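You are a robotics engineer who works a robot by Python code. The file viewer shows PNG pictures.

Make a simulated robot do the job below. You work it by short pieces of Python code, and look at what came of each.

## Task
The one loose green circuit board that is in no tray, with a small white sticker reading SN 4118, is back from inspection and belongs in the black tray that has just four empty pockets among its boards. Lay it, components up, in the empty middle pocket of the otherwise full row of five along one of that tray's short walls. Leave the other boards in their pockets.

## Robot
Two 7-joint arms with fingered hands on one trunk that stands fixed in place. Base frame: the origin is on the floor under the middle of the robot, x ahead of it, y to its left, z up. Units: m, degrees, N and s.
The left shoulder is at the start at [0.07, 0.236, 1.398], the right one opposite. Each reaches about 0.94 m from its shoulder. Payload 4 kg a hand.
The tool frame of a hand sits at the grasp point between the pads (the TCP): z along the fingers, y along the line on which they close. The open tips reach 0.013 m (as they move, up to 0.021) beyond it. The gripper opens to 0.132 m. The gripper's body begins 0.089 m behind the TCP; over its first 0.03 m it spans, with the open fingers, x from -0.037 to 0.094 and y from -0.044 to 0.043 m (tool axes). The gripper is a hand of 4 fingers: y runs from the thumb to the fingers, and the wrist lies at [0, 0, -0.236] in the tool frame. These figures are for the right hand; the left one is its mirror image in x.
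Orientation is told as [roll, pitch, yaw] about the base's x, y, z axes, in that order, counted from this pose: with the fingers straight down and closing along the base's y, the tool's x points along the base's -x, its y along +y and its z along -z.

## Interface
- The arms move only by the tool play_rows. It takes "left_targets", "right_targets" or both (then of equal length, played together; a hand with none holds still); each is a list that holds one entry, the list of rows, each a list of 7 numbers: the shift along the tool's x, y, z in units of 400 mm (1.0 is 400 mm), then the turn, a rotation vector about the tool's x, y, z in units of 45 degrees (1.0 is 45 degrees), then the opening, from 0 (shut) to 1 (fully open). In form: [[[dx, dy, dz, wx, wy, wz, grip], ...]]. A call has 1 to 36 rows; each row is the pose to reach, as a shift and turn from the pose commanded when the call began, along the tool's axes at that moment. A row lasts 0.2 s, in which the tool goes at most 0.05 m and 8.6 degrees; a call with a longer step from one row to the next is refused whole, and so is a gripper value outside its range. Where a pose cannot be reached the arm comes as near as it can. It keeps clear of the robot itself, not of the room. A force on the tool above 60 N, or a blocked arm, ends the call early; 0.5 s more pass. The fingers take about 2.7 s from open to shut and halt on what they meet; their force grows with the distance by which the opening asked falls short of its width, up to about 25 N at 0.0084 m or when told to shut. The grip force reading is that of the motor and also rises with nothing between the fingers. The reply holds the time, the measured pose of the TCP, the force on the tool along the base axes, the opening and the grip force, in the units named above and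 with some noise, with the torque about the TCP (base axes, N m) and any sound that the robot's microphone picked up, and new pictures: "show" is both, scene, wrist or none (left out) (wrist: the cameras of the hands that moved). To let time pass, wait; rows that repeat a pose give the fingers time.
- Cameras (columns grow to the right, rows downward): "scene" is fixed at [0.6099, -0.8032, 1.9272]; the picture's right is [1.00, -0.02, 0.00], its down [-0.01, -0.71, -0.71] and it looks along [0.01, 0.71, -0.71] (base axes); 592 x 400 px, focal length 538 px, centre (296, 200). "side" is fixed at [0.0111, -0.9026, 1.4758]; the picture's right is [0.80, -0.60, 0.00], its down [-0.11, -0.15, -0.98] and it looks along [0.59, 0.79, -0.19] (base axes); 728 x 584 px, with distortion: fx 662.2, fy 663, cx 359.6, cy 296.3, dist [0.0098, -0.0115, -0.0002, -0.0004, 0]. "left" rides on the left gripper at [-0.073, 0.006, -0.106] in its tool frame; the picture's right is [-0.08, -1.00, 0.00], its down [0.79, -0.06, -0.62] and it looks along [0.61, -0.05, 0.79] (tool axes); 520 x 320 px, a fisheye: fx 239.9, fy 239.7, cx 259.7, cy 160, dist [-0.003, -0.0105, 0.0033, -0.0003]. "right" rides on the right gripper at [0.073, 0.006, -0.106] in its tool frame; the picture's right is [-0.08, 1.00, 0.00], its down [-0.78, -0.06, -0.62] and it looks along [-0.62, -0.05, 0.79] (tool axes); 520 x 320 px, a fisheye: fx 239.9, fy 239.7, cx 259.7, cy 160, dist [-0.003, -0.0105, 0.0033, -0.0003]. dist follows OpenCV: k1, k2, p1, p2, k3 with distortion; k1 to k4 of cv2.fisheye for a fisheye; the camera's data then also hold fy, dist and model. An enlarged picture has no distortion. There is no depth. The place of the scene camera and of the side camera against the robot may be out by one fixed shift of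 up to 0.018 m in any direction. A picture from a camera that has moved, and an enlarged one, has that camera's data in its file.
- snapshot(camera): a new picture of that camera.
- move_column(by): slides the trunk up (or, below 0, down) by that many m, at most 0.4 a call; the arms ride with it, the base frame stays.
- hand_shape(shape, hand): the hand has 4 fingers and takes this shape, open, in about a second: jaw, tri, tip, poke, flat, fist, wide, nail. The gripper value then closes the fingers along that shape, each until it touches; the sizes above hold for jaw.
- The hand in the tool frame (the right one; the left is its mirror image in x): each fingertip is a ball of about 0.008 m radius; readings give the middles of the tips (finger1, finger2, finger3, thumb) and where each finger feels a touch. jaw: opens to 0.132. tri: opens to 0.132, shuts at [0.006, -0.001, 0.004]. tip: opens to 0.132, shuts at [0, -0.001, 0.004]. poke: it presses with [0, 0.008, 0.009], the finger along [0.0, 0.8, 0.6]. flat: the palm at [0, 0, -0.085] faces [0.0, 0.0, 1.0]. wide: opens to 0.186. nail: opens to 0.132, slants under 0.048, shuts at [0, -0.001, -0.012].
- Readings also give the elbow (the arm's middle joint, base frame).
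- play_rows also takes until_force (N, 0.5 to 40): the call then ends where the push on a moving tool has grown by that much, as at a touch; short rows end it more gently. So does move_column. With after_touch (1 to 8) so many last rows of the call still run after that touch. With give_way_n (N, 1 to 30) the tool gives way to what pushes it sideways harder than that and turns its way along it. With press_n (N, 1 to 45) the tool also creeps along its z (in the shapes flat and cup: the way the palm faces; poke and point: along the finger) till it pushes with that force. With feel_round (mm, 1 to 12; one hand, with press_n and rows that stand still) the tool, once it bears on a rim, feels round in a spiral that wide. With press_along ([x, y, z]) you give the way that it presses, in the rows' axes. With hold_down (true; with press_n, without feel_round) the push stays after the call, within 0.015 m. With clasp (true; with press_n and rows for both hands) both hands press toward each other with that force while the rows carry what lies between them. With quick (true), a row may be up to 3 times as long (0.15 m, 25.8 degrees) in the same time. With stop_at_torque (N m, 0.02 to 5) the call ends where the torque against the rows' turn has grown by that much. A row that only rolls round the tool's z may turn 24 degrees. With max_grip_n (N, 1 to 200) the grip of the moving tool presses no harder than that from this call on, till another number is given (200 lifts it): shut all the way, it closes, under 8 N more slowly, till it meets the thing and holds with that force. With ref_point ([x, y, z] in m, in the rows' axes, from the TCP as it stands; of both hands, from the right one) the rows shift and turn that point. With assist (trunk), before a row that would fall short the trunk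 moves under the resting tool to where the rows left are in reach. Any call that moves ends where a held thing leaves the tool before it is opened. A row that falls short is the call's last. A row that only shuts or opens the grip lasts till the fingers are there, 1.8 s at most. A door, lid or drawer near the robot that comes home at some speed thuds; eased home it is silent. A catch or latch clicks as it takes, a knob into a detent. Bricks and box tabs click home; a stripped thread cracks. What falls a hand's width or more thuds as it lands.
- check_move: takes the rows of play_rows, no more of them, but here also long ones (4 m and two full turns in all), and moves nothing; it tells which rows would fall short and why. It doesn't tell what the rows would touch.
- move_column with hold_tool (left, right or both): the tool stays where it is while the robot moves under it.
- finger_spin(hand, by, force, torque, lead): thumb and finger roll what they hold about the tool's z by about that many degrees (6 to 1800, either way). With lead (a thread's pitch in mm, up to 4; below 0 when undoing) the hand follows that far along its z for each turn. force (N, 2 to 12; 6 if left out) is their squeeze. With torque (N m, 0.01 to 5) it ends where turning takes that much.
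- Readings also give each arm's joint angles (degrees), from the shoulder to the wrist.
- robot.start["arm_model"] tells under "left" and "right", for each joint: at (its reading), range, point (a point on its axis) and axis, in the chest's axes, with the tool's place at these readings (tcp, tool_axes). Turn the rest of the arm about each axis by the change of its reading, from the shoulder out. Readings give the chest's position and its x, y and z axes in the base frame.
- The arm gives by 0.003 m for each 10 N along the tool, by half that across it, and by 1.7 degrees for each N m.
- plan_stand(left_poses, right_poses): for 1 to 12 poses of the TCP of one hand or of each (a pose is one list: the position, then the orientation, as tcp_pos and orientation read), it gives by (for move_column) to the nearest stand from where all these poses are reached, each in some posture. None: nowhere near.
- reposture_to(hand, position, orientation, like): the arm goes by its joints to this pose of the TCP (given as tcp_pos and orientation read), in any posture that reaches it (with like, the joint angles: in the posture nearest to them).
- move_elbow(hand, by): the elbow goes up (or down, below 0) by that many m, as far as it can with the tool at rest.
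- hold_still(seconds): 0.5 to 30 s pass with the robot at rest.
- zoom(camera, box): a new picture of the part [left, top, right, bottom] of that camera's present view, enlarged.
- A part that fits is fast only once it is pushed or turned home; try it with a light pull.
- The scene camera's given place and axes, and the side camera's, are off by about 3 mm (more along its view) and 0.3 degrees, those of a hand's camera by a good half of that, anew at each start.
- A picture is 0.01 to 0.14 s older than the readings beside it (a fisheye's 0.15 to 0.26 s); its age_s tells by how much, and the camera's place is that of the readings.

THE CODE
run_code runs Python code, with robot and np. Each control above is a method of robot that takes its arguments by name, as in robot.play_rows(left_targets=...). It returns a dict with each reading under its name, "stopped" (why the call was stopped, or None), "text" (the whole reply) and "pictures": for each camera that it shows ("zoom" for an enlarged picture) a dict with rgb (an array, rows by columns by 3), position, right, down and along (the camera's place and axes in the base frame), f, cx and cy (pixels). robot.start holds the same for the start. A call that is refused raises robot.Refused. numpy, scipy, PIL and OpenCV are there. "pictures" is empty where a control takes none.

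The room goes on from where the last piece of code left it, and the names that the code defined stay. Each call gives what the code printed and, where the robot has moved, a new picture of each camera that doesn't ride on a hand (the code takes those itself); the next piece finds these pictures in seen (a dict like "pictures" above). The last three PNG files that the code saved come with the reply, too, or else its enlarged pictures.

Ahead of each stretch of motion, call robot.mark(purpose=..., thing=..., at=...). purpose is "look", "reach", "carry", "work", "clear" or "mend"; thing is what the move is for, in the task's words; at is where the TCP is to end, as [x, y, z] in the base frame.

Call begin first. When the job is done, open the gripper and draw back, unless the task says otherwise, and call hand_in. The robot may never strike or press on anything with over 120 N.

Request:
begin()

```text
The code runs in /workdir/runs/start0.
t: 0.0
left_tcp_pos: [0.3295, 0.0675, 1.4502]
left_orientation: [0.1, 0.0, 0.0]
left_wrist_force: [0.2, 0.3, 0.9]
left_wrist_torque: [0.01, 0.0, 0.01]
left_gripper_width: 0.1318
left_grip_force: 0.0
left_shape: jaw
left_fingertips: [[-0.023, 0.0735, 0.0052], [0.0, 0.0739, 0.0061], [0.0231, 0.074, 0.0056], [0.0001, -0.0759, 0.0045]]
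left_joint angles: [158.6, 22.4, -100.4, 111.2, -83.7, 64.7, -93.6]
left_elbow: [0.1965, 0.3372, 1.7037]
right_tcp_pos: [0.3452, -0.2214, 1.4501]
right_orientation: [0.3, -0.1, 0.0]
right_wrist_force: [0.0, -0.3, 0.7]
right_wrist_torque: [-0.02, 0.01, 0.0]
right_gripper_width: 0.132
right_grip_force: 0.1
right_shape: jaw
right_fingertips: [[0.0223, 0.0745, 0.0056], [0.0002, 0.0736, 0.0047], [-0.0228, 0.0746, 0.0046], [0.0, -0.0746, 0.0035]]
right_joint angles: [-2.7, 146.6, 48.9, 117.1, -83.7, 66.4, 60.0]
right_elbow: [0.1059, -0.4069, 1.6999]
trunk travel left (down, up): [-0.878, 0.062]
chest position: [0.0029, -0.0006, 1.3978]
chest axes: [[1.0, -0.0004, -0.002], [0.0004, 1.0, 0.0005], [0.002, -0.0005, 1.0]]
at 0 s; pictures: scene, side
```

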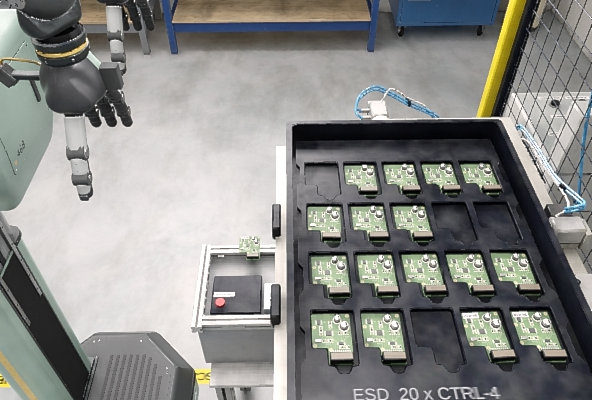

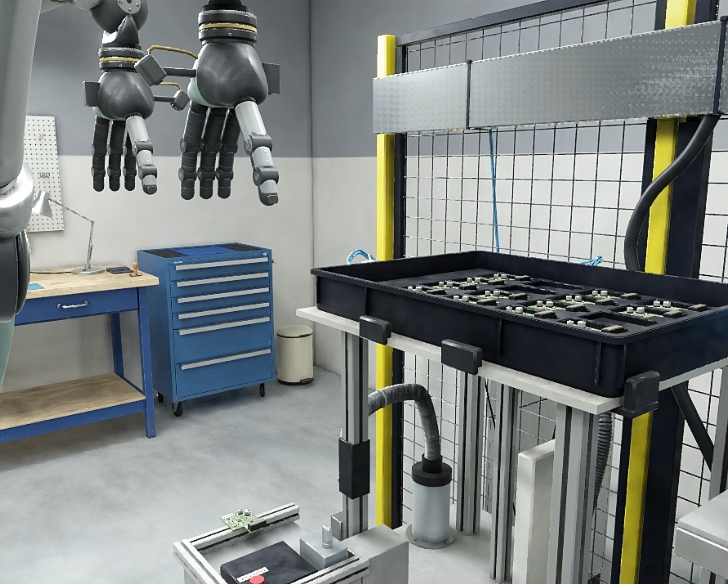

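```python
from PIL import Image
import cv2
print(robot.start.keys())
print(robot.start['arm_model'])
for k,v in robot.start['pictures'].items():
    print(k,{a:b for a,b in v.items() if a!='rgb'})
Z={}
def zoom(cam,box,name):
    r=robot.zoom(camera=cam,box=box)
    p=r['pictures']['zoom']
    Z[name]=p
    Image.fromarray(np.asarray(p['rgb']).astype('uint8')).save(name+'.png')
    print(name,p['rgb'].shape,{a:b for a,b in p.items() if a!='rgb'})
    return p
zoom('scene',[200,220,300,290],'a')
zoom('side',[195,485,305,565],'b')
zoom('scene',[280,110,592,400],'c')
```

```text
dict_keys(['stopped', 'text', 't', 'left_tcp_pos', 'left_orientation', 'left_wrist_force', 'left_wrist_torque', 'left_gripper_width', 'left_grip_force', 'left_shape', 'left_fingertips', 'left_joint angles', 'left_elbow', 'right_tcp_pos', 'right_orientation', 'right_wrist_force', 'right_wrist_torque', 'right_gripper_width', 'right_grip_force', 'right_shape', 'right_fingertips', 'right_joint angles', 'right_elbow', 'trunk travel left (down, up)', 'chest position', 'chest axes', 'pictures', 'arm_model'])
{'left': {'at': [158.57, 22.41, -100.39, 111.2, -83.65, 64.75, -93.61], 'range': [[-66.0, 170.0], [-23.0, 147.0], [-147.0, 147.0], [2.0, 144.0], [-84.0, 84.0], [-115.0, 115.0], [-172.0, 172.0]], 'point': [[0.0672, 0.1629, 0.0003], [0.0672, 0.2362, 0.0003], [0.1022, 0.2759, 0.09], [0.1935, 0.3402, 0.3083], [0.2522, 0.0649, 0.3237], [0.3232, 0.0693, 0.2905], [0.3233, 0.0693, 0.2355]], 'axis': [[0.0, -1.0, 0.0005], [-0.9316, 0.0002, 0.3635], [-0.3361, -0.3816, -0.8611], [0.8913, 0.1665, -0.4217], [-0.4234, -0.0271, -0.9056], [-0.0626, 0.998, -0.0005], [-0.0026, 0.0004, 1.0]], 'slides': [False, False, False, False, False, False, False], 'tcp': [0.3238, 0.0692, 0.0541], 'tool_axes': [[-1.0, 0.0004, -0.0026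], [0.0004, 1.0, -0.0004], [0.0026, -0.0004, -1.0]]}, 'right': {'at': [-2.72, 146.57, 48.91, 117.08, -83.72, 66.38, 60.02], 'range': [[-66.0, 170.0], [-23.0, 147.0], [-147.0, 147.0], [2.0, 144.0], [-84.0, 84.0], [-115.0, 115.0], [-172.0, 172.0]], 'point': [[0.0672, -0.1616, 0.0005], [0.0672, -0.2348, 0.0005], [0.0712, -0.2922, 0.0874], [0.1016, -0.4063, 0.3023], [0.276, -0.1856, 0.3207], [0.3384, -0.2214, 0.2895], [0.3388, -0.2212, 0.2345]], 'axis': [[0.0, -1.0, 0.0005], [-0.999, 0.0, 0.0454], [0.0379, -0.5506, 0.8339], [-0.7364, 0.5487, 0.3957], [0.3413, -0.2038, 0.9176], [0.5, 0.866, 0.0064], [0.0062, 0.0038, -1.0]], 'slides': [False, False, False, False, False, False, False], 'tcp': [0.3399, -0.2205, 0.0531], 'tool_axes': [[-1.0, 0.0004, -0.0062], [0.0004, 1.0, 0.0038], [0.0062, 0.0038, -1.0]]}}
scene {'position': array([ 0.6099, -0.8032,  1.9272]), 'right': array([ 0.9998, -0.0196,  0.    ]), 'down': array([-0.0139, -0.7076, -0.7065]), 'along': array([ 0.0138,  0.7064, -0.7077]), 'f': 537.8, 'cx': 296.0, 'cy': 200.0, 'age_s': 0.065}
right {'position': array([ 0.2729, -0.2177,  1.5562]), 'right': array([0.0761, 0.9971, 0.005 ]), 'down': array([ 0.7834, -0.0628,  0.6183]), 'along': array([ 0.6168, -0.0431, -0.7859]), 'f': 239.9, 'cx': 259.7, 'cy': 160.0, 'fy': 239.7, 'dist': array([-0.003 , -0.0105,  0.0033, -0.0003]), 'model': 'fisheye', 'age_s': 0.201}
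left {'position': array([0.403 , 0.073 , 1.5576]), 'right': array([ 0.0763, -0.9971, -0.0018]), 'down': array([-0.7846, -0.0611,  0.6171]), 'along': array([-0.6154, -0.0457, -0.7869]), 'f': 239.9, 'cx': 259.7, 'cy': 160.0, 'fy': 239.7, 'dist': array([-0.003 , -0.0105,  0.0033, -0.0003]), 'model': 'fisheye', 'age_s': 0.201}
side {'position': array([ 0.0111, -0.9026,  1.4758]), 'right': array([ 0.8, -0.6,  0. ]), 'down': array([-0.1143, -0.1523, -0.9817]), 'along': array([ 0.589 ,  0.7853, -0.1904]), 'f': 662.2, 'cx': 359.6, 'cy': 296.3, 'fy': 663.0, 'dist': array([ 0.0098, -0.0115, -0.0002, -0.0004,  0.    ]), 'model': 'radial', 'age_s': 0.101}
a (400, 592, 3) {'position': array([ 0.6099, -0.8032,  1.9272]), 'right': array([ 0.9998, -0.0196,  0.    ]), 'down': array([-0.0139, -0.7076, -0.7065]), 'along': array([ 0.0138,  0.7064, -0.7077]), 'f': 3073.4, 'cx': 558.9, 'cy': -114.3, 'age_s': 0.065}
b (581, 728, 3) {'position': array([ 0.0111, -0.9026,  1.4758]), 'right': array([ 0.8, -0.6,  0. ]), 'down': array([-0.1143, -0.1523, -0.9817]), 'along': array([ 0.589 ,  0.7853, -0.1904]), 'f': 4388.8, 'cx': 1088.9, 'cy': -1221.5, 'age_s': 0.101}
c (400, 592, 3) {'position': array([ 0.6099, -0.8032,  1.9272]), 'right': array([ 0.9998, -0.0196,  0.    ]), 'down': array([-0.0139, -0.7076, -0.7065]), 'along': array([ 0.0138,  0.7064, -0.7077]), 'f': 741.9, 'cx': 183.7, 'cy': 124.1, 'age_s': 0.065}
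at 0 s; pictures: a.png, b.png, c.png
```

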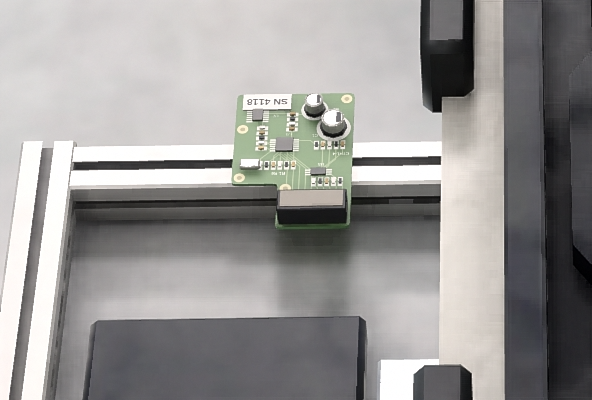

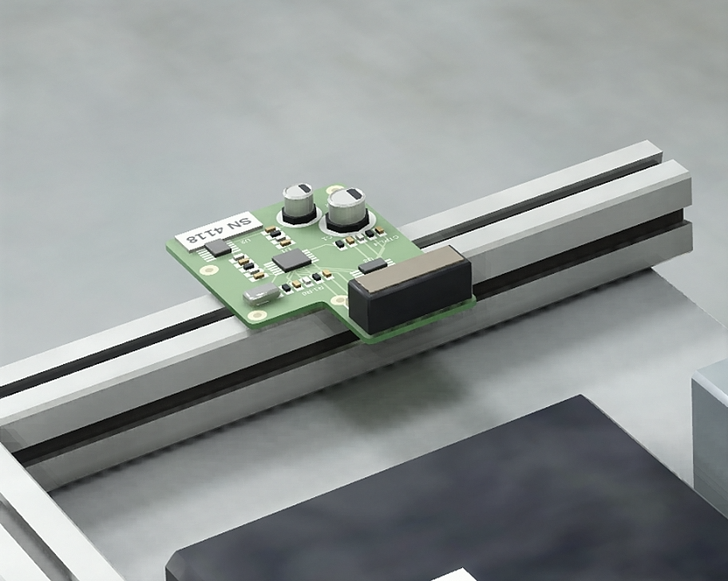

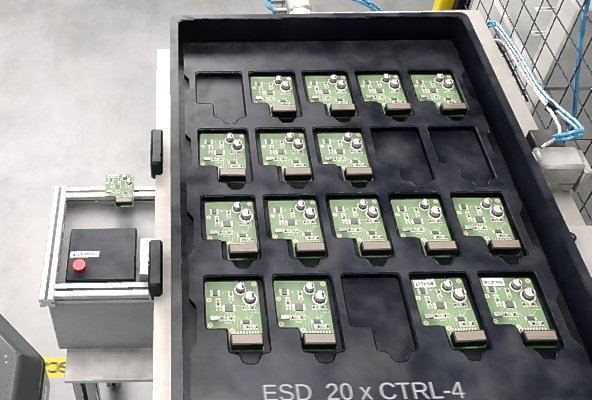

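```python
zoom('scene',[385,295,495,385],'d')
zoom('side',[540,280,728,380],'e')
zoom('scene',[225,228,275,264],'f')
```

```text
d (400, 592, 3) {'position': array([ 0.6099, -0.8032,  1.9272]), 'right': array([ 0.9998, -0.0196,  0.    ]), 'down': array([-0.0139, -0.7076, -0.7065]), 'along': array([ 0.0138,  0.7064, -0.7077]), 'f': 2390.4, 'cx': -344.0, 'cy': -422.2, 'age_s': 0.065}
e (581, 728, 3) {'position': array([ 0.0111, -0.9026,  1.4758]), 'right': array([ 0.8, -0.6,  0. ]), 'down': array([-0.1143, -0.1523, -0.9817]), 'along': array([ 0.589 ,  0.7853, -0.1904]), 'f': 2569.2, 'cx': -699.6, 'cy': 159.8, 'age_s': 0.101}
f (400, 592, 3) {'position': array([ 0.6099, -0.8032,  1.9272]), 'right': array([ 0.9998, -0.0196,  0.    ]), 'down': array([-0.0139, -0.7076, -0.7065]), 'along': array([ 0.0138,  0.7064, -0.7077]), 'f': 5976.0, 'cx': 807.1, 'cy': -311.1, 'age_s': 0.065}
at 0 s; pictures: d.png, e.png, f.png
```

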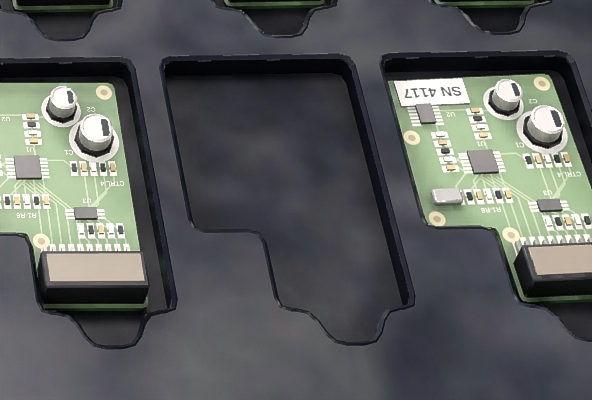

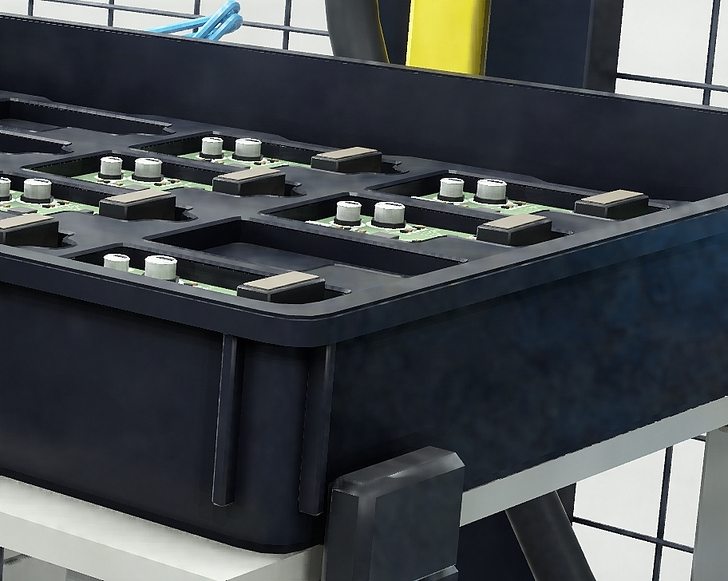

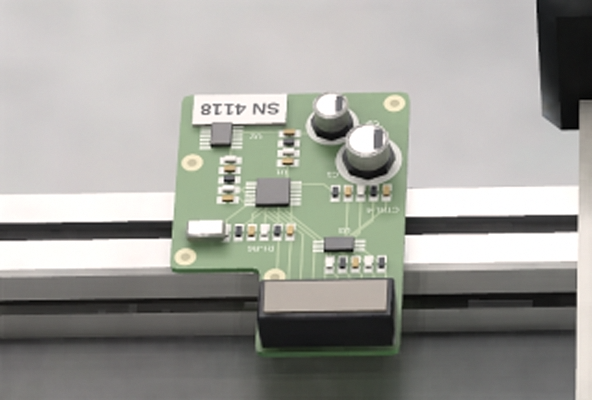

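```python
def ray(p,uv):
    u,v=uv
    x=(u-p['cx'])/p['f']; y=(v-p['cy'])/p.get('fy',p['f'])
    if p.get('model')=='fisheye':
        K=np.array([[p['f'],0,p['cx']],[0,p['fy'],p['cy']],[0,0,1.]])
        x,y=cv2.fisheye.undistortPoints(np.array([[[u,v]]],float),K,np.array(p['dist']))[0,0]
    elif p.get('model')=='radial':
        K=np.array([[p['f'],0,p['cx']],[0,p['fy'],p['cy']],[0,0,1.]])
        x,y=cv2.undistortPoints(np.array([[[u,v]]],float),K,np.array(p['dist']))[0,0]
    d=np.array(p['right'])*x+np.array(p['down'])*y+np.array(p['along'])
    return np.array(p['position']),d/np.linalg.norm(d)
def tri(*obs):
    A=np.zeros((3,3));b=np.zeros(3);R=[]
    for p,uv in obs:
        o,d=ray(p,uv);M=np.eye(3)-np.outer(d,d);A+=M;b+=M@o;R.append((o,M))
    X=np.linalg.solve(A,b)
    return X,[float(np.linalg.norm(M@(X-o))) for o,M in R]
def onz(p,uv,z):
    o,d=ray(p,uv);return o+d*(z-o[2])/d[2]
def proj(p,X):
    d=np.array(X)-np.array(p['position'])
    x,y,z=d@np.array(p['right']),d@np.array(p['down']),d@np.array(p['along'])
    if p.get('model')=='fisheye':
        r=np.hypot(x,y);th=np.arctan2(r,z);k=p['dist']
        td=th*(1+k[0]*th**2+k[1]*th**4+k[2]*th**6+k[3]*th**8)
        return np.array([p['cx']+p['f']*td*x/r,p['cy']+p['fy']*td*y/r])
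    return np.array([p['cx']+p['f']*x/z,p['cy']+p.get('fy',p['f'])*y/z])
np.set_printoptions(precision=4,suppress=True)
for n,a,b in [('hTR',(394,103),(335,190)),('hL',(191,162),(208,270)),('hBL',(184,256),(257,315)),('hC',(274,275),(339,300)),
  ('cap1',(369,141),(348,196)),('cap2',(331,104),(298,190)),
  ('conTL',(263,284),(354,280)),('conTR',(388,280),(449,246)),('conBR',(388,309),(466,259)),('conBL',(263,312),(369,294))]:
    print(n,*tri((Z['f'],a),(Z['b'],b)))
print('tray')
for n,a,b in [('4117cap1',(546,122),(389,205)),('4117cap2',(506,91),(348,204)),('4117conTL',(521,249),(482,223)),
   ('Lcap1',(95,128),(160,259)),('Lcap2',(62,98),(117,257)),('LconTR',(144,253),(302,272)),('LconTL',(46,254),(243,283)),('pocket TL',(162,58),(147,238)),('pocket TR',(352,55),(232,216))]:
    print(n,*tri((Z['d'],a),(Z['e'],b)))
```

```text
hTR [0.5284 0.1411 0.8448] [0.001772321431355404, 0.0017723214313551292]
hL [0.4807 0.1238 0.8444] [0.001690720047350861, 0.001690720047351033]
hBL [0.4808 0.0945 0.8447] [0.0014839665039430424, 0.001483966503942952]
hC [0.5021 0.0884 0.8445] [0.0014411495684168794, 0.0014411495684170674]
cap1 [0.5233 0.1226 0.8527] [0.0019263522427693438, 0.001926352242769462]
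cap2 [0.5139 0.1346 0.8524] [0.001880092629622365, 0.0018800926296220519]
conTL [0.5008 0.0762 0.8564] [0.0015796441603691343, 0.0015796441603690575]
conTR [0.5296 0.0766 0.8564] [0.001445194979070843, 0.0014451949790708352]
conBR [0.5299 0.0679 0.8565] [0.0013510828268411923, 0.001351082826841207]
conBL [0.5011 0.0683 0.8559] [0.0015571804464652084, 0.0015571804464651728]
tray
4117cap1 [ 0.8962 -0.399   1.2769] [0.0013523748987425593, 0.0013523748987427102]
4117cap2 [ 0.8869 -0.3877  1.2767] [0.0010104966917122977, 0.001010496691712196]
4117conTL [ 0.8746 -0.4457  1.2815] [0.000673260586036794, 0.0006732605860370365]
Lcap1 [ 0.7549 -0.3985  1.2763] [0.0008390872614530186, 0.0008390872614528733]
Lcap2 [ 0.7461 -0.3875  1.2762] [0.0007201277155865017, 0.000720127715586491]
LconTR [ 0.7626 -0.4452  1.2802] [0.00037914272629571455, 0.0003791427262956781]
LconTL [ 0.733  -0.444   1.2802] [0.0005563686151862368, 0.0005563686151862119]
pocket TL [ 0.7805 -0.3742  1.2762] [0.00013971113184073732, 0.00013971113184082763]
pocket TR [ 0.8416 -0.3704  1.2744] [0.002335928693734794, 0.00233592869373478]
at 0 s; pictures: none, as the robot has not moved
```

```python
for yaw in (0,180):
    for tilt in (0,20,25,30,35,40,45):
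        pitch=-tilt if yaw==0 else tilt
        try:
            r=robot.plan_stand(right_poses=[[0.515,0.072,0.853,0,pitch,yaw],[0.832,-0.449,1.278,0,pitch,yaw],[0.832,-0.449,1.31,0,pitch,yaw]])
            print(yaw,tilt,r['text'][:300].replace('\n',' | '))
        except Exception as e: print(yaw,tilt,'ERR',e)
zoom('side',[150,440,450,584],'g')
zoom('side',[280,220,728,450],'h')
zoom('scene',[180,190,330,360],'i')
```

```text
0 0 by: None
0 20 by: None
0 25 by: None
0 30 by: None
0 35 by: 0.0
0 40 by: 0.0
0 45 by: 0.0
180 0 by: None
180 20 by: None
180 25 by: None
180 30 by: None
180 35 by: 0.0
180 40 by: 0.0
180 45 by: 0.0
g (581, 728, 3) {'position': array([ 0.0111, -0.9026,  1.4758]), 'right': array([ 0.8, -0.6,  0. ]), 'down': array([-0.1143, -0.1523, -0.9817]), 'along': array([ 0.589 ,  0.7853, -0.1904]), 'f': 1609.0, 'cx': 508.4, 'cy': -140.3, 'age_s': 0.101}
h (581, 728, 3) {'position': array([ 0.0111, -0.9026,  1.4758]), 'right': array([ 0.8, -0.6,  0. ]), 'down': array([-0.1143, -0.1523, -0.9817]), 'along': array([ 0.589 ,  0.7853, -0.1904]), 'f': 1077.2, 'cx': 129.4, 'cy': 227.6, 'age_s': 0.101}
i (400, 592, 3) {'position': array([ 0.6099, -0.8032,  1.9272]), 'right': array([ 0.9998, -0.0196,  0.    ]), 'down': array([-0.0139, -0.7076, -0.7065]), 'along': array([ 0.0138,  0.7064, -0.7077]), 'f': 1265.5, 'cx': 392.5, 'cy': 23.5, 'age_s': 0.065}
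at 0 s; pictures: scene, side, g.png, h.png, i.png
```

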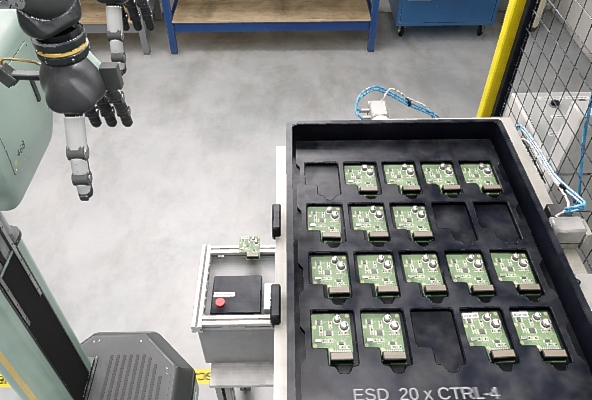

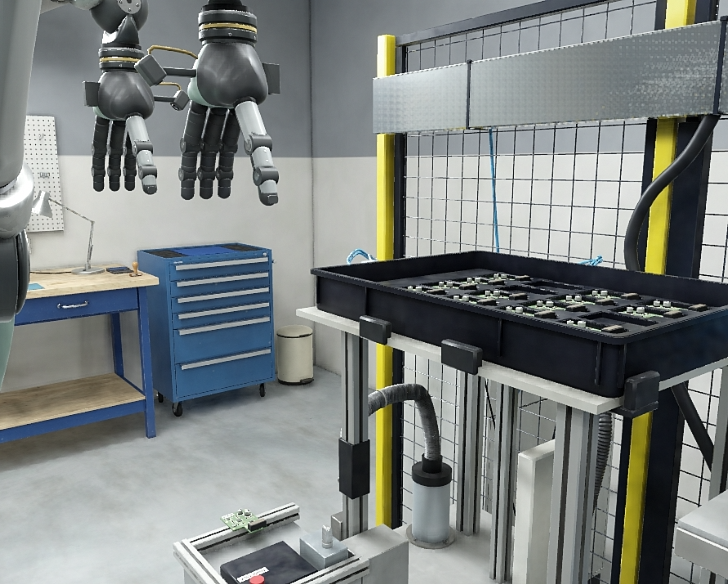

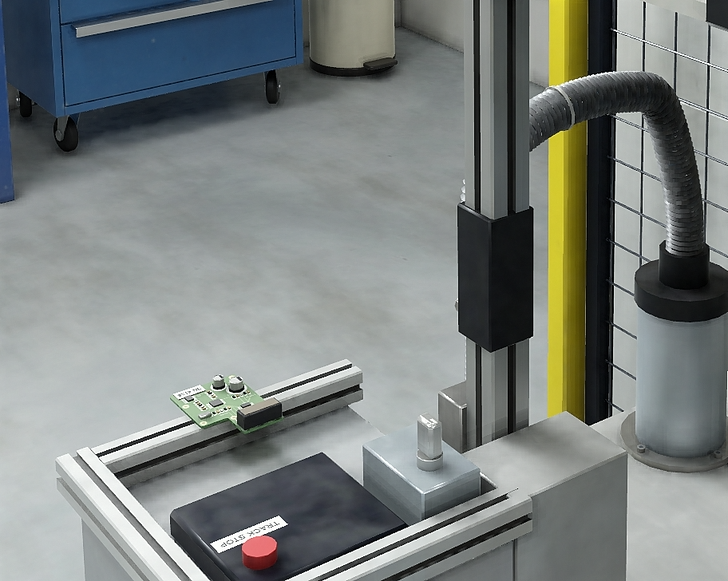

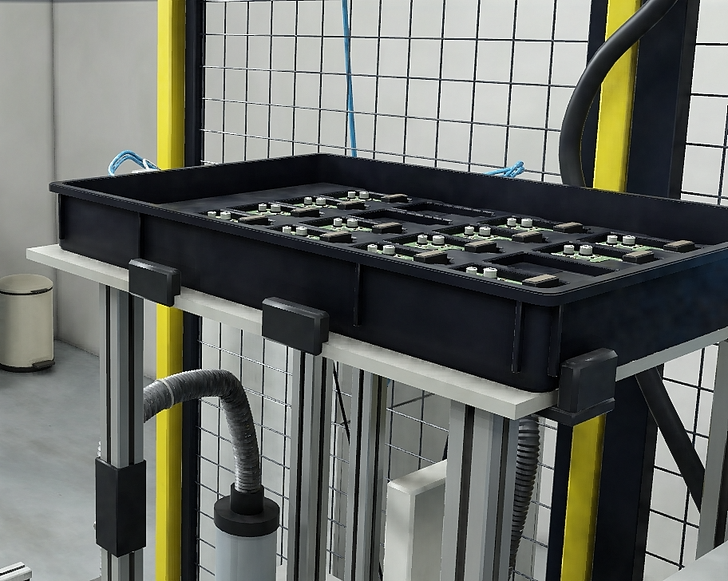

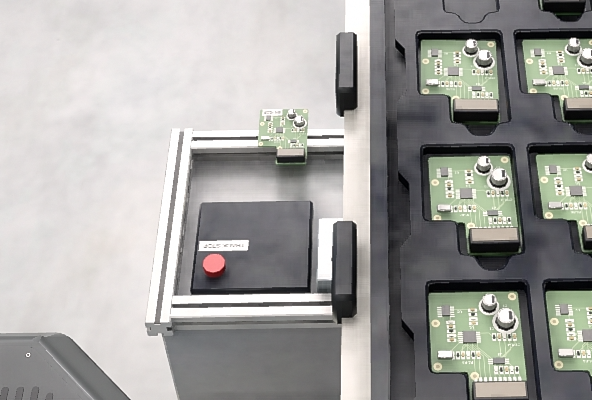

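```python
S=robot.start['pictures']
for n,a,b in [('table far-left',(276,147),(296,310)),('rim far-left',(287,122),(311,270)),('rim far-right',(503,118),(478,251)),('red',(220,301),(257,579))]:
    print(n,*tri((S['scene'],a),(S['side'],b)))
zoom('scene',[50,80,150,210],'j')
zoom('side',[170,130,290,220],'k')
zoom('side',[60,0,320,230],'l')
from scipy.spatial.transform import Rotation as Rot
R0=np.diag([-1.,1,-1])
def Rof(o): return Rot.from_euler('xyz',o,degrees=True).as_matrix()@R0
def oof(R): return Rot.from_matrix(R@R0.T).as_euler('xyz',degrees=True)
st=robot.start
for h in ('right','left'):
    R=Rof(st[h+'_orientation'])
    for t in st[h+'_fingertips']:
        X=np.array(st[h+'_tcp_pos'])+R@np.array(t)
        print(h,X,proj(Z['j'],X),proj(Z['k'],X))
```

```text
table far-left [0.5848 0.039  1.2378] [0.002262223464432706, 0.002262223464432505]
rim far-left [0.6083 0.0288 1.3061] [0.00106421266622081, 0.0010642126662205181]
rim far-right [1.0247 0.0371 1.3054] [0.003060122113601535, 0.003060122113601342]
red [ 0.4423 -0.0615  0.8462] [0.0003689994691191871, 0.0003689994691189667]
j (400, 592, 3) {'position': array([ 0.6099, -0.8032,  1.9272]), 'right': array([ 0.9998, -0.0196,  0.    ]), 'down': array([-0.0139, -0.7076, -0.7065]), 'along': array([ 0.0138,  0.7064, -0.7077]), 'f': 1654.9, 'cx': 899.1, 'cy': 369.2, 'age_s': 0.065}
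k (581, 728, 3) {'position': array([ 0.0111, -0.9026,  1.4758]), 'right': array([ 0.8, -0.6,  0. ]), 'down': array([-0.1143, -0.1523, -0.9817]), 'along': array([ 0.589 ,  0.7853, -0.1904]), 'f': 4021.6, 'cx': 1149.9, 'cy': 1025.4, 'age_s': 0.101}
l (581, 728, 3) {'position': array([ 0.0111, -0.9026,  1.4758]), 'right': array([ 0.8, -0.6,  0. ]), 'down': array([-0.1143, -0.1523, -0.9817]), 'along': array([ 0.589 ,  0.7853, -0.1904]), 'f': 1678.2, 'cx': 792.7, 'cy': 748.4, 'age_s': 0.101}
right [ 0.3229 -0.1469  1.4449] [279.7273 122.0081] [102.2088 407.2576]
right [ 0.345  -0.1478  1.4458] [324.696  121.0247] [210.3468 399.9709]
right [ 0.368  -0.1468  1.4459] [372.8274 118.9759] [315.3862 396.4967]
right [ 0.3452 -0.296   1.4462] [245.3207 332.5103] [577.0766 423.894 ]
left [0.3525 0.141  1.4451] [ 444.6775 -164.4682] [-233.2933  367.7693]
left [0.3295 0.1414 1.4442] [ 407.0789 -163.0436] [-325.0938  372.9872]
left [0.3064 0.1415 1.4447] [ 368.7349 -163.5317] [-419.7666  372.6821]
left [ 0.3294 -0.0084  1.4456] [353.8315 -32.7835] [-116.0776  383.6627]
at 0 s; pictures: j.png, k.png, l.png
```

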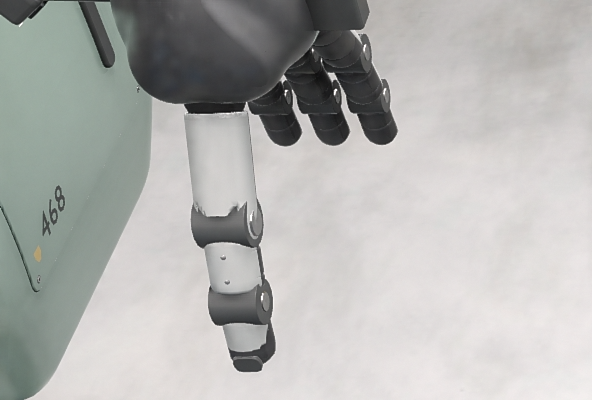

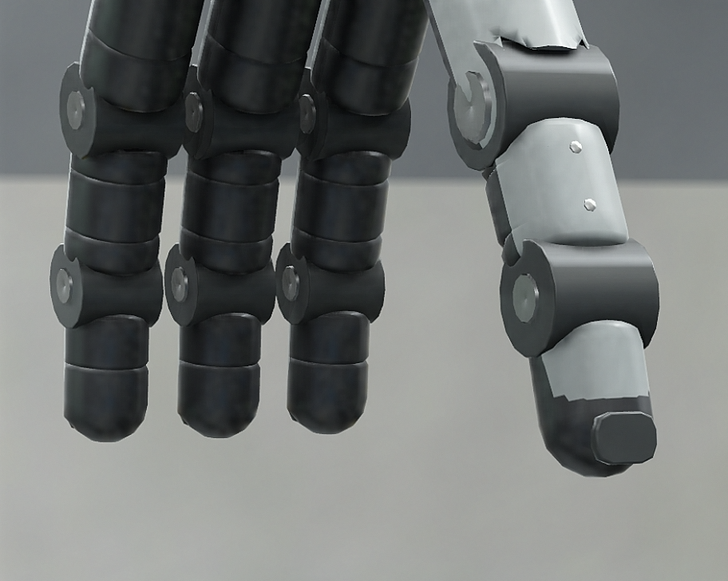

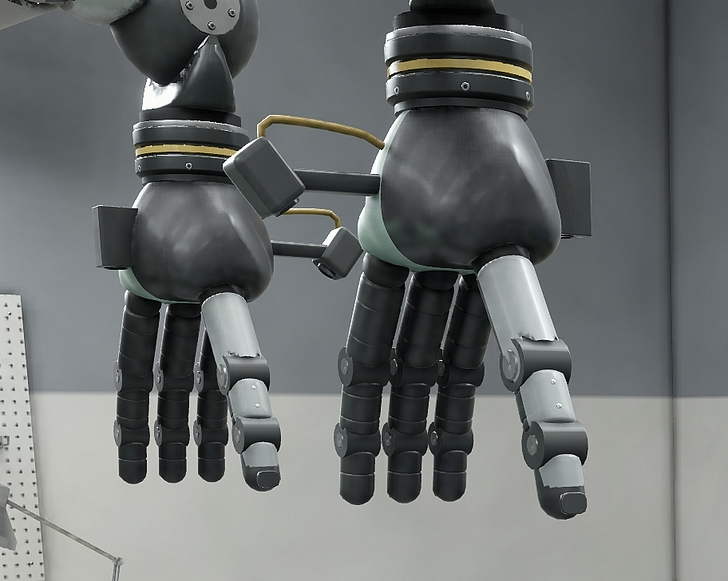

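```python
R=Rof(st['right_orientation'])
for t,a,b in zip(st['right_fingertips'],[(285,129),(333,129),(381,128),(254,347)],[(106,402),(218,398),(326,394),(592,425)]):
    X=np.array(st['right_tcp_pos'])+R@np.array(t)
    Y,e=tri((Z['j'],a),(Z['k'],b))
    print(X-Y,e)
AM=st['arm_model']['right']
def fk(q,m=AM,all=False):
    T=np.eye(4);pts=[];axs=[]
    for i in range(7):
        a=np.array(m['axis'][i]);a=a/np.linalg.norm(a);p=np.array(m['point'][i])
        pts.append(T[:3,:3]@p+T[:3,3]);axs.append(T[:3,:3]@a)
        Ri=Rot.from_rotvec(a*np.radians(q[i]-m['at'][i])).as_matrix()
        Ti=np.eye(4);Ti[:3,:3]=Ri;Ti[:3,3]=p-Ri@p
        T=T@Ti
    P=T[:3,:3]@np.array(m['tcp'])+T[:3,3]
    Rr=T[:3,:3]@np.array(m['tool_axes']).T
    return (P,Rr,np.array(pts),np.array(axs)) if all else (P,Rr)
from scipy.optimize import least_squares
rng=np.array(AM['range'])
CH=np.array(st['chest position'])
def ik(P,R,q0,ch=None,w=1e-5):
    ch=CH if ch is None else ch
    def f(q):
        p,r=fk(q)
        return np.r_[(p+ch-P),0.2*Rot.from_matrix(r@R.T).as_rotvec(),w*(q-q0)]
    s=least_squares(f,np.clip(q0,rng[:,0]+1e-3,rng[:,1]-1e-3),bounds=(rng[:,0],rng[:,1]))
    return s.x,np.linalg.norm(s.fun[:6])
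rs=np.random.RandomState(0)
for yaw in (0,180):
  for nm,P in (('pick',[0.515,0.072,0.853]),('place',[0.832,-0.449,1.278])):
    Rr=Rof([0,-36 if yaw==0 else 36,yaw])
    print(yaw,nm)
    for k in range(12):
        q,e=ik(np.array(P),Rr,rs.uniform(rng[:,0],rng[:,1]),w=1e-7)
        if e<1e-3: print('  ',q.round(0),(fk(q,all=True)[2][3]+CH).round(2))
```

```text
[-0.0014  0.0023  0.0005] [0.002099422846878361, 0.0020994228468781233]
[-0.0025  0.0019  0.0012] [0.00224665682740645, 0.002246656827406739]
[-0.0027  0.0029  0.0011] [0.0022475036939802865, 0.0022475036939801963]
[-0.0025  0.0042  0.0018] [0.002438840905243947, 0.0024388409052437804]
0 pick
   [ 35.  10. -83.  86.  -2. -76.  -5.] [ 0.27 -0.27  1.12]
   [ 51.   6. -95.  82. -45. -69.  48.] [ 0.34 -0.24  1.18]
   [ 28.   8. -79.  85.  24. -74. -34.] [ 0.24 -0.25  1.09]
   [ 53.   5. -97.  81. -48. -67.  52.] [ 0.35 -0.23  1.19]
   [  -2.  -23.  -36.   80.   54.  -41. -112.] [ 0.08 -0.09  1.08]
   [ 48.   7. -91.  83. -39. -71.  39.] [ 0.33 -0.25  1.16]
0 place
   [101.  27. -79.  15. -69.  -5. -15.] [ 0.39 -0.37  1.47]
   [  72.   11.   16.   50.   21.  -87. -131.] [ 0.4  -0.31  1.32]
   [ 99.   9.  64.  17.  69. -35. 167.] [ 0.4  -0.32  1.46]
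   [107.  11. 111.  24.  66.   7. 140.] [ 0.39 -0.33  1.49]
   [102.  28. -86.  19. -68.   1. -10.] [ 0.38 -0.37  1.47]
   [  70.   12.   18.   52.    1.  -88. -113.] [ 0.4  -0.32  1.31]
   [ 91.  29. -32.  20. -68. -44. -34.] [ 0.38 -0.39  1.43]
   [109.  10. 120.  29.  62.  14. 133.] [ 0.39 -0.32  1.5 ]
   [101.  10.  72.  14.  69. -27. 164.] [ 0.4  -0.33  1.47]
180 pick
   [ 34.  10. -82.  86.   1. -76. 171.] [ 0.27 -0.26  1.11]
   [  7.  -9. -54.  80.  56. -55.  88.] [ 0.13 -0.15  1.07]
   [  77.  -13. -131.   80.  -54.  -42.  -83.] [ 0.39 -0.14  1.3 ]
   [  63.   -1. -110.   80.  -55.  -58. -107.] [ 0.38 -0.2   1.23]
   [ 27.   7. -79.  84.  27. -74. 143.] [ 0.24 -0.25  1.09]
   [  71.   -7. -122.   80.  -56.  -49.  -93.] [ 0.39 -0.17  1.27]
   [  57.    3. -101.   81.  -51.  -64. -119.] [ 0.36 -0.22  1.2 ]
   [ 23.   5. -75.  83.  38. -72. 128.] [ 0.21 -0.23  1.08]
   [ 34.  10. -82.  86.   3. -76. 169.] [ 0.27 -0.26  1.11]
180 place
   [103.  29. -89.  20. -68.   2. 172.] [ 0.38 -0.37  1.47]
   [ 108.   31. -112.   32.  -59.   17. -172.] [ 0.37 -0.39  1.48]
   [ 108.   31. -111.   32.  -60.   16. -172.] [ 0.37 -0.39  1.48]
   [ 71.  17.  18.  47. -33. -85.  98.] [ 0.39 -0.34  1.32]
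   [ 98.   9.  63.  17.  69. -36. -12.] [ 0.4  -0.32  1.46]
at 0 s; pictures: none, as the robot has not moved
```

```python
print('board outline')
for n,uv in [('TL',(183,94)),('TR',(410,91)),('BR',(402,352)),('tabBL',(254,354)),('inner',(258,272)),('LB',(169,269))]:
    print(n,onz(Z['f'],uv,0.8446))
print('pocket outline')
for n,uv in [('TL',(161,58)),('TR',(353,54)),('BR',(416,306)),('tabBL',(281,309)),('inner',(262,233)),('LB',(191,232)),('notchL',(312,312)),('notchR',(388,309)),('notch tip',(358,346))]:
    print(n,onz(Z['d'],uv,1.2755))
print('rim near corner',onz(Z['h'],(548,295),1.306), onz(Z['h'],(728,252),1.306),onz(Z['h'],(728,247),1.306))
def rows_from(P0,Rc,poses):
    out=[]
    for P,R,g in poses:
        d=Rc.T@(np.array(P)-P0)/0.4
        w=Rot.from_matrix(Rc.T@R).as_rotvec()/np.radians(45)
        out.append([*map(float,d),*map(float,w),float(g)])
    return out
P0=np.array(st['right_tcp_pos']);Rc=Rof(st['right_orientation'])
pre=np.array([0.49,0.072,0.92])
for yawend in (0,180,-180):
    poses=[]
    for s in np.linspace(0,1,13)[1:]:
        Rr=Rot.from_euler('y',-38*s,degrees=True).as_matrix()@Rof([0,0,yawend*s])
        poses.append((P0+(pre-P0)*s,Rr,0.3))
    r=robot.check_move(right_targets=[rows_from(P0,Rc,poses)])
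    print(yawend,r['text'])
```

```text
board outline
TL [0.4787 0.1431 0.8446]
TR [0.5331 0.143  0.8446]
BR [0.5334 0.0633 0.8446]
tabBL [0.4994 0.0634 0.8446]
inner [0.4992 0.0878 0.8446]
LB [0.4784 0.0891 0.8446]
pocket outline
TL [ 0.7804 -0.3736  1.2755]
TR [ 0.8423 -0.3733  1.2755]
BR [ 0.8411 -0.461   1.2755]
tabBL [ 0.801  -0.4612  1.2755]
inner [ 0.8004 -0.4363  1.2755]
LB [ 0.779  -0.4355  1.2755]
notchL [ 0.81   -0.4623  1.2755]
notchR [ 0.8326 -0.4618  1.2755]
notch tip [ 0.8211 -0.4733  1.2755]
rim near corner [ 0.613  -0.5367  1.306 ] [ 0.8344 -0.5445  1.306 ] [ 0.8528 -0.5361  1.306 ]
0 right hand would fall short: row 5, 6, 7, 8, 9, 10, 11, 12 (row 5: joint 2, 5 at its end (1 is at the shoulder); short by 0.027 m and 2.0 degrees; another posture of the arm reaches the last pose; with assist the robot looks for a place from which the rows are in reach)
right fingertips at the last pose, as now bent (base frame): [[0.475, 0.146, 0.902], [0.493, 0.146, 0.916], [0.511, 0.146, 0.93], [0.492, -0.003, 0.917]]
180 right hand would fall short: row 5, 6, 7, 8, 9, 10, 11, 12 (row 5: joint 2, 5 at its end (1 is at the shoulder); short by 0.027 m and 8.0 degrees; another posture of the arm reaches the last pose; with assist the robot looks for a place from which the rows are in reach)
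right fingertips at the last pose, as now bent (base frame): [[0.511, -0.002, 0.93], [0.493, -0.002, 0.916], [0.475, -0.002, 0.902], [0.492, 0.147, 0.917]]
-180 right hand would fall short: row 5, 6, 7, 8, 9, 10, 11, 12 (row 5: joint 2, 5, 7 at its end (1 is at the shoulder); short by 0.027 m and 8.0 degrees; another posture of the arm reaches the last pose; with assist the robot looks for a place from which the rows are in reach)
right fingertips at the last pose, as now bent (base frame): [[0.511, -0.002, 0.93], [0.493, -0.002, 0.916], [0.475, -0.002, 0.902], [0.492, 0.147, 0.917]]
at 0 s; pictures: scene, side
```

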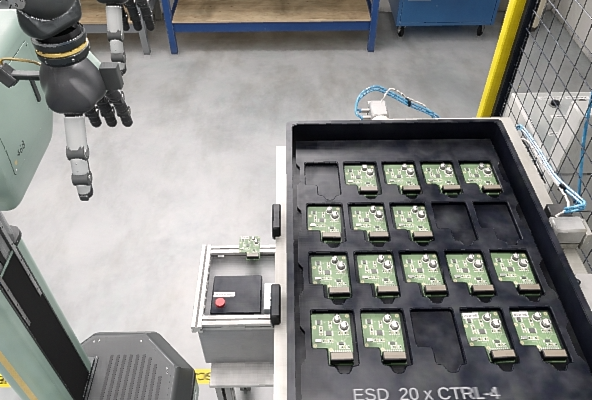

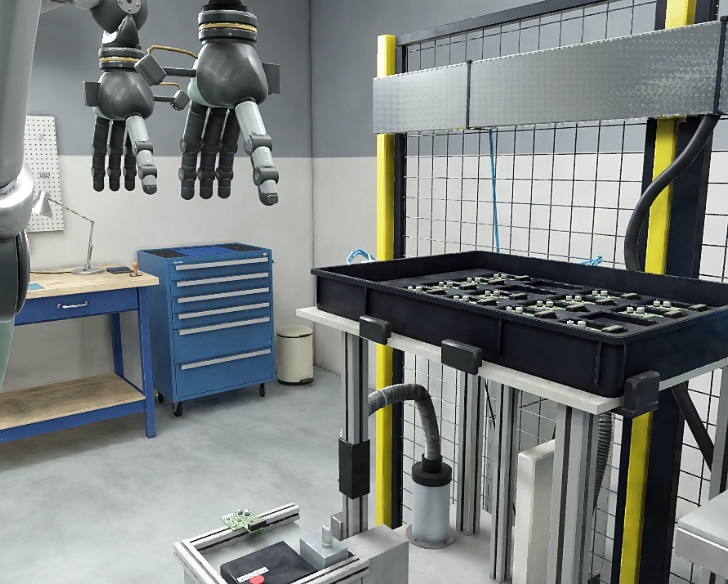

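```python
robot.mark(purpose="reach",thing="loose green circuit board SN 4118",at=[0.513,0.074,0.855])
r=robot.hand_shape(shape='tip',hand='right')
print(r['text'])
zoom('side',[110,30,300,220],'m')
zoom('scene',[20,20,190,210],'n')
r=robot.snapshot(camera='right');Image.fromarray(r['pictures']['right']['rgb']).resize((1040,640),Image.LANCZOS).save('w.png')
```

```text
t: 0.9
left_tcp_pos: [0.3297, 0.0671, 1.4501]
left_orientation: [0.2, 0.0, 0.0]
left_wrist_force: [-0.2, -0.4, -0.5]
left_wrist_torque: [-0.01, -0.02, 0.03]
left_gripper_width: 0.1318
left_grip_force: 0.1
left_shape: jaw
left_fingertips: [[-0.023, 0.0735, 0.0052], [0.0, 0.0739, 0.0061], [0.0231, 0.074, 0.0056], [0.0001, -0.0759, 0.0045]]
left_joint angles: [158.5, 22.3, -100.4, 111.1, -83.7, 64.8, -93.7]
left_elbow: [0.1965, 0.3372, 1.7037]
right_tcp_pos: [0.3453, -0.2217, 1.4498]
right_orientation: [0.3, -0.1, -0.1]
right_wrist_force: [0.1, 0.3, -0.2]
right_wrist_torque: [0.03, -0.01, 0.0]
right_gripper_width: 0.1321
right_grip_force: 0.1
right_shape: tip
right_fingertips: [[0.0232, 0.1009, -0.0106], [0.0002, 0.0736, 0.0047], [-0.0228, 0.1008, -0.011], [-0.0001, -0.0759, 0.004]]
right_joint angles: [-2.7, 146.5, 48.8, 117.1, -83.7, 66.4, 60.0]
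right_elbow: [0.1059, -0.4069, 1.6999]
trunk travel left (down, up): [-0.878, 0.062]
chest position: [0.003, -0.0007, 1.3978]
chest axes: [[1.0, 0.0001, -0.0021], [-0.0001, 1.0, 0.0005], [0.0021, -0.0005, 1.0]]
m (581, 728, 3) {'position': array([ 0.0111, -0.9026,  1.4758]), 'right': array([ 0.8, -0.6,  0. ]), 'down': array([-0.1143, -0.1523, -0.9817]), 'along': array([ 0.589 ,  0.7853, -0.1904]), 'f': 2031.5, 'cx': 837.2, 'cy': 814.4, 'age_s': 0.068}
n (400, 592, 3) {'position': array([ 0.6099, -0.8032,  1.9272]), 'right': array([ 0.9998, -0.0196,  0.    ]), 'down': array([-0.0139, -0.7076, -0.7065]), 'along': array([ 0.0138,  0.7064, -0.7077]), 'f': 1132.3, 'cx': 623.2, 'cy': 378.9, 'age_s': 0.099}
at 1 s; pictures: scene, side, m.png, n.png, w.png
```

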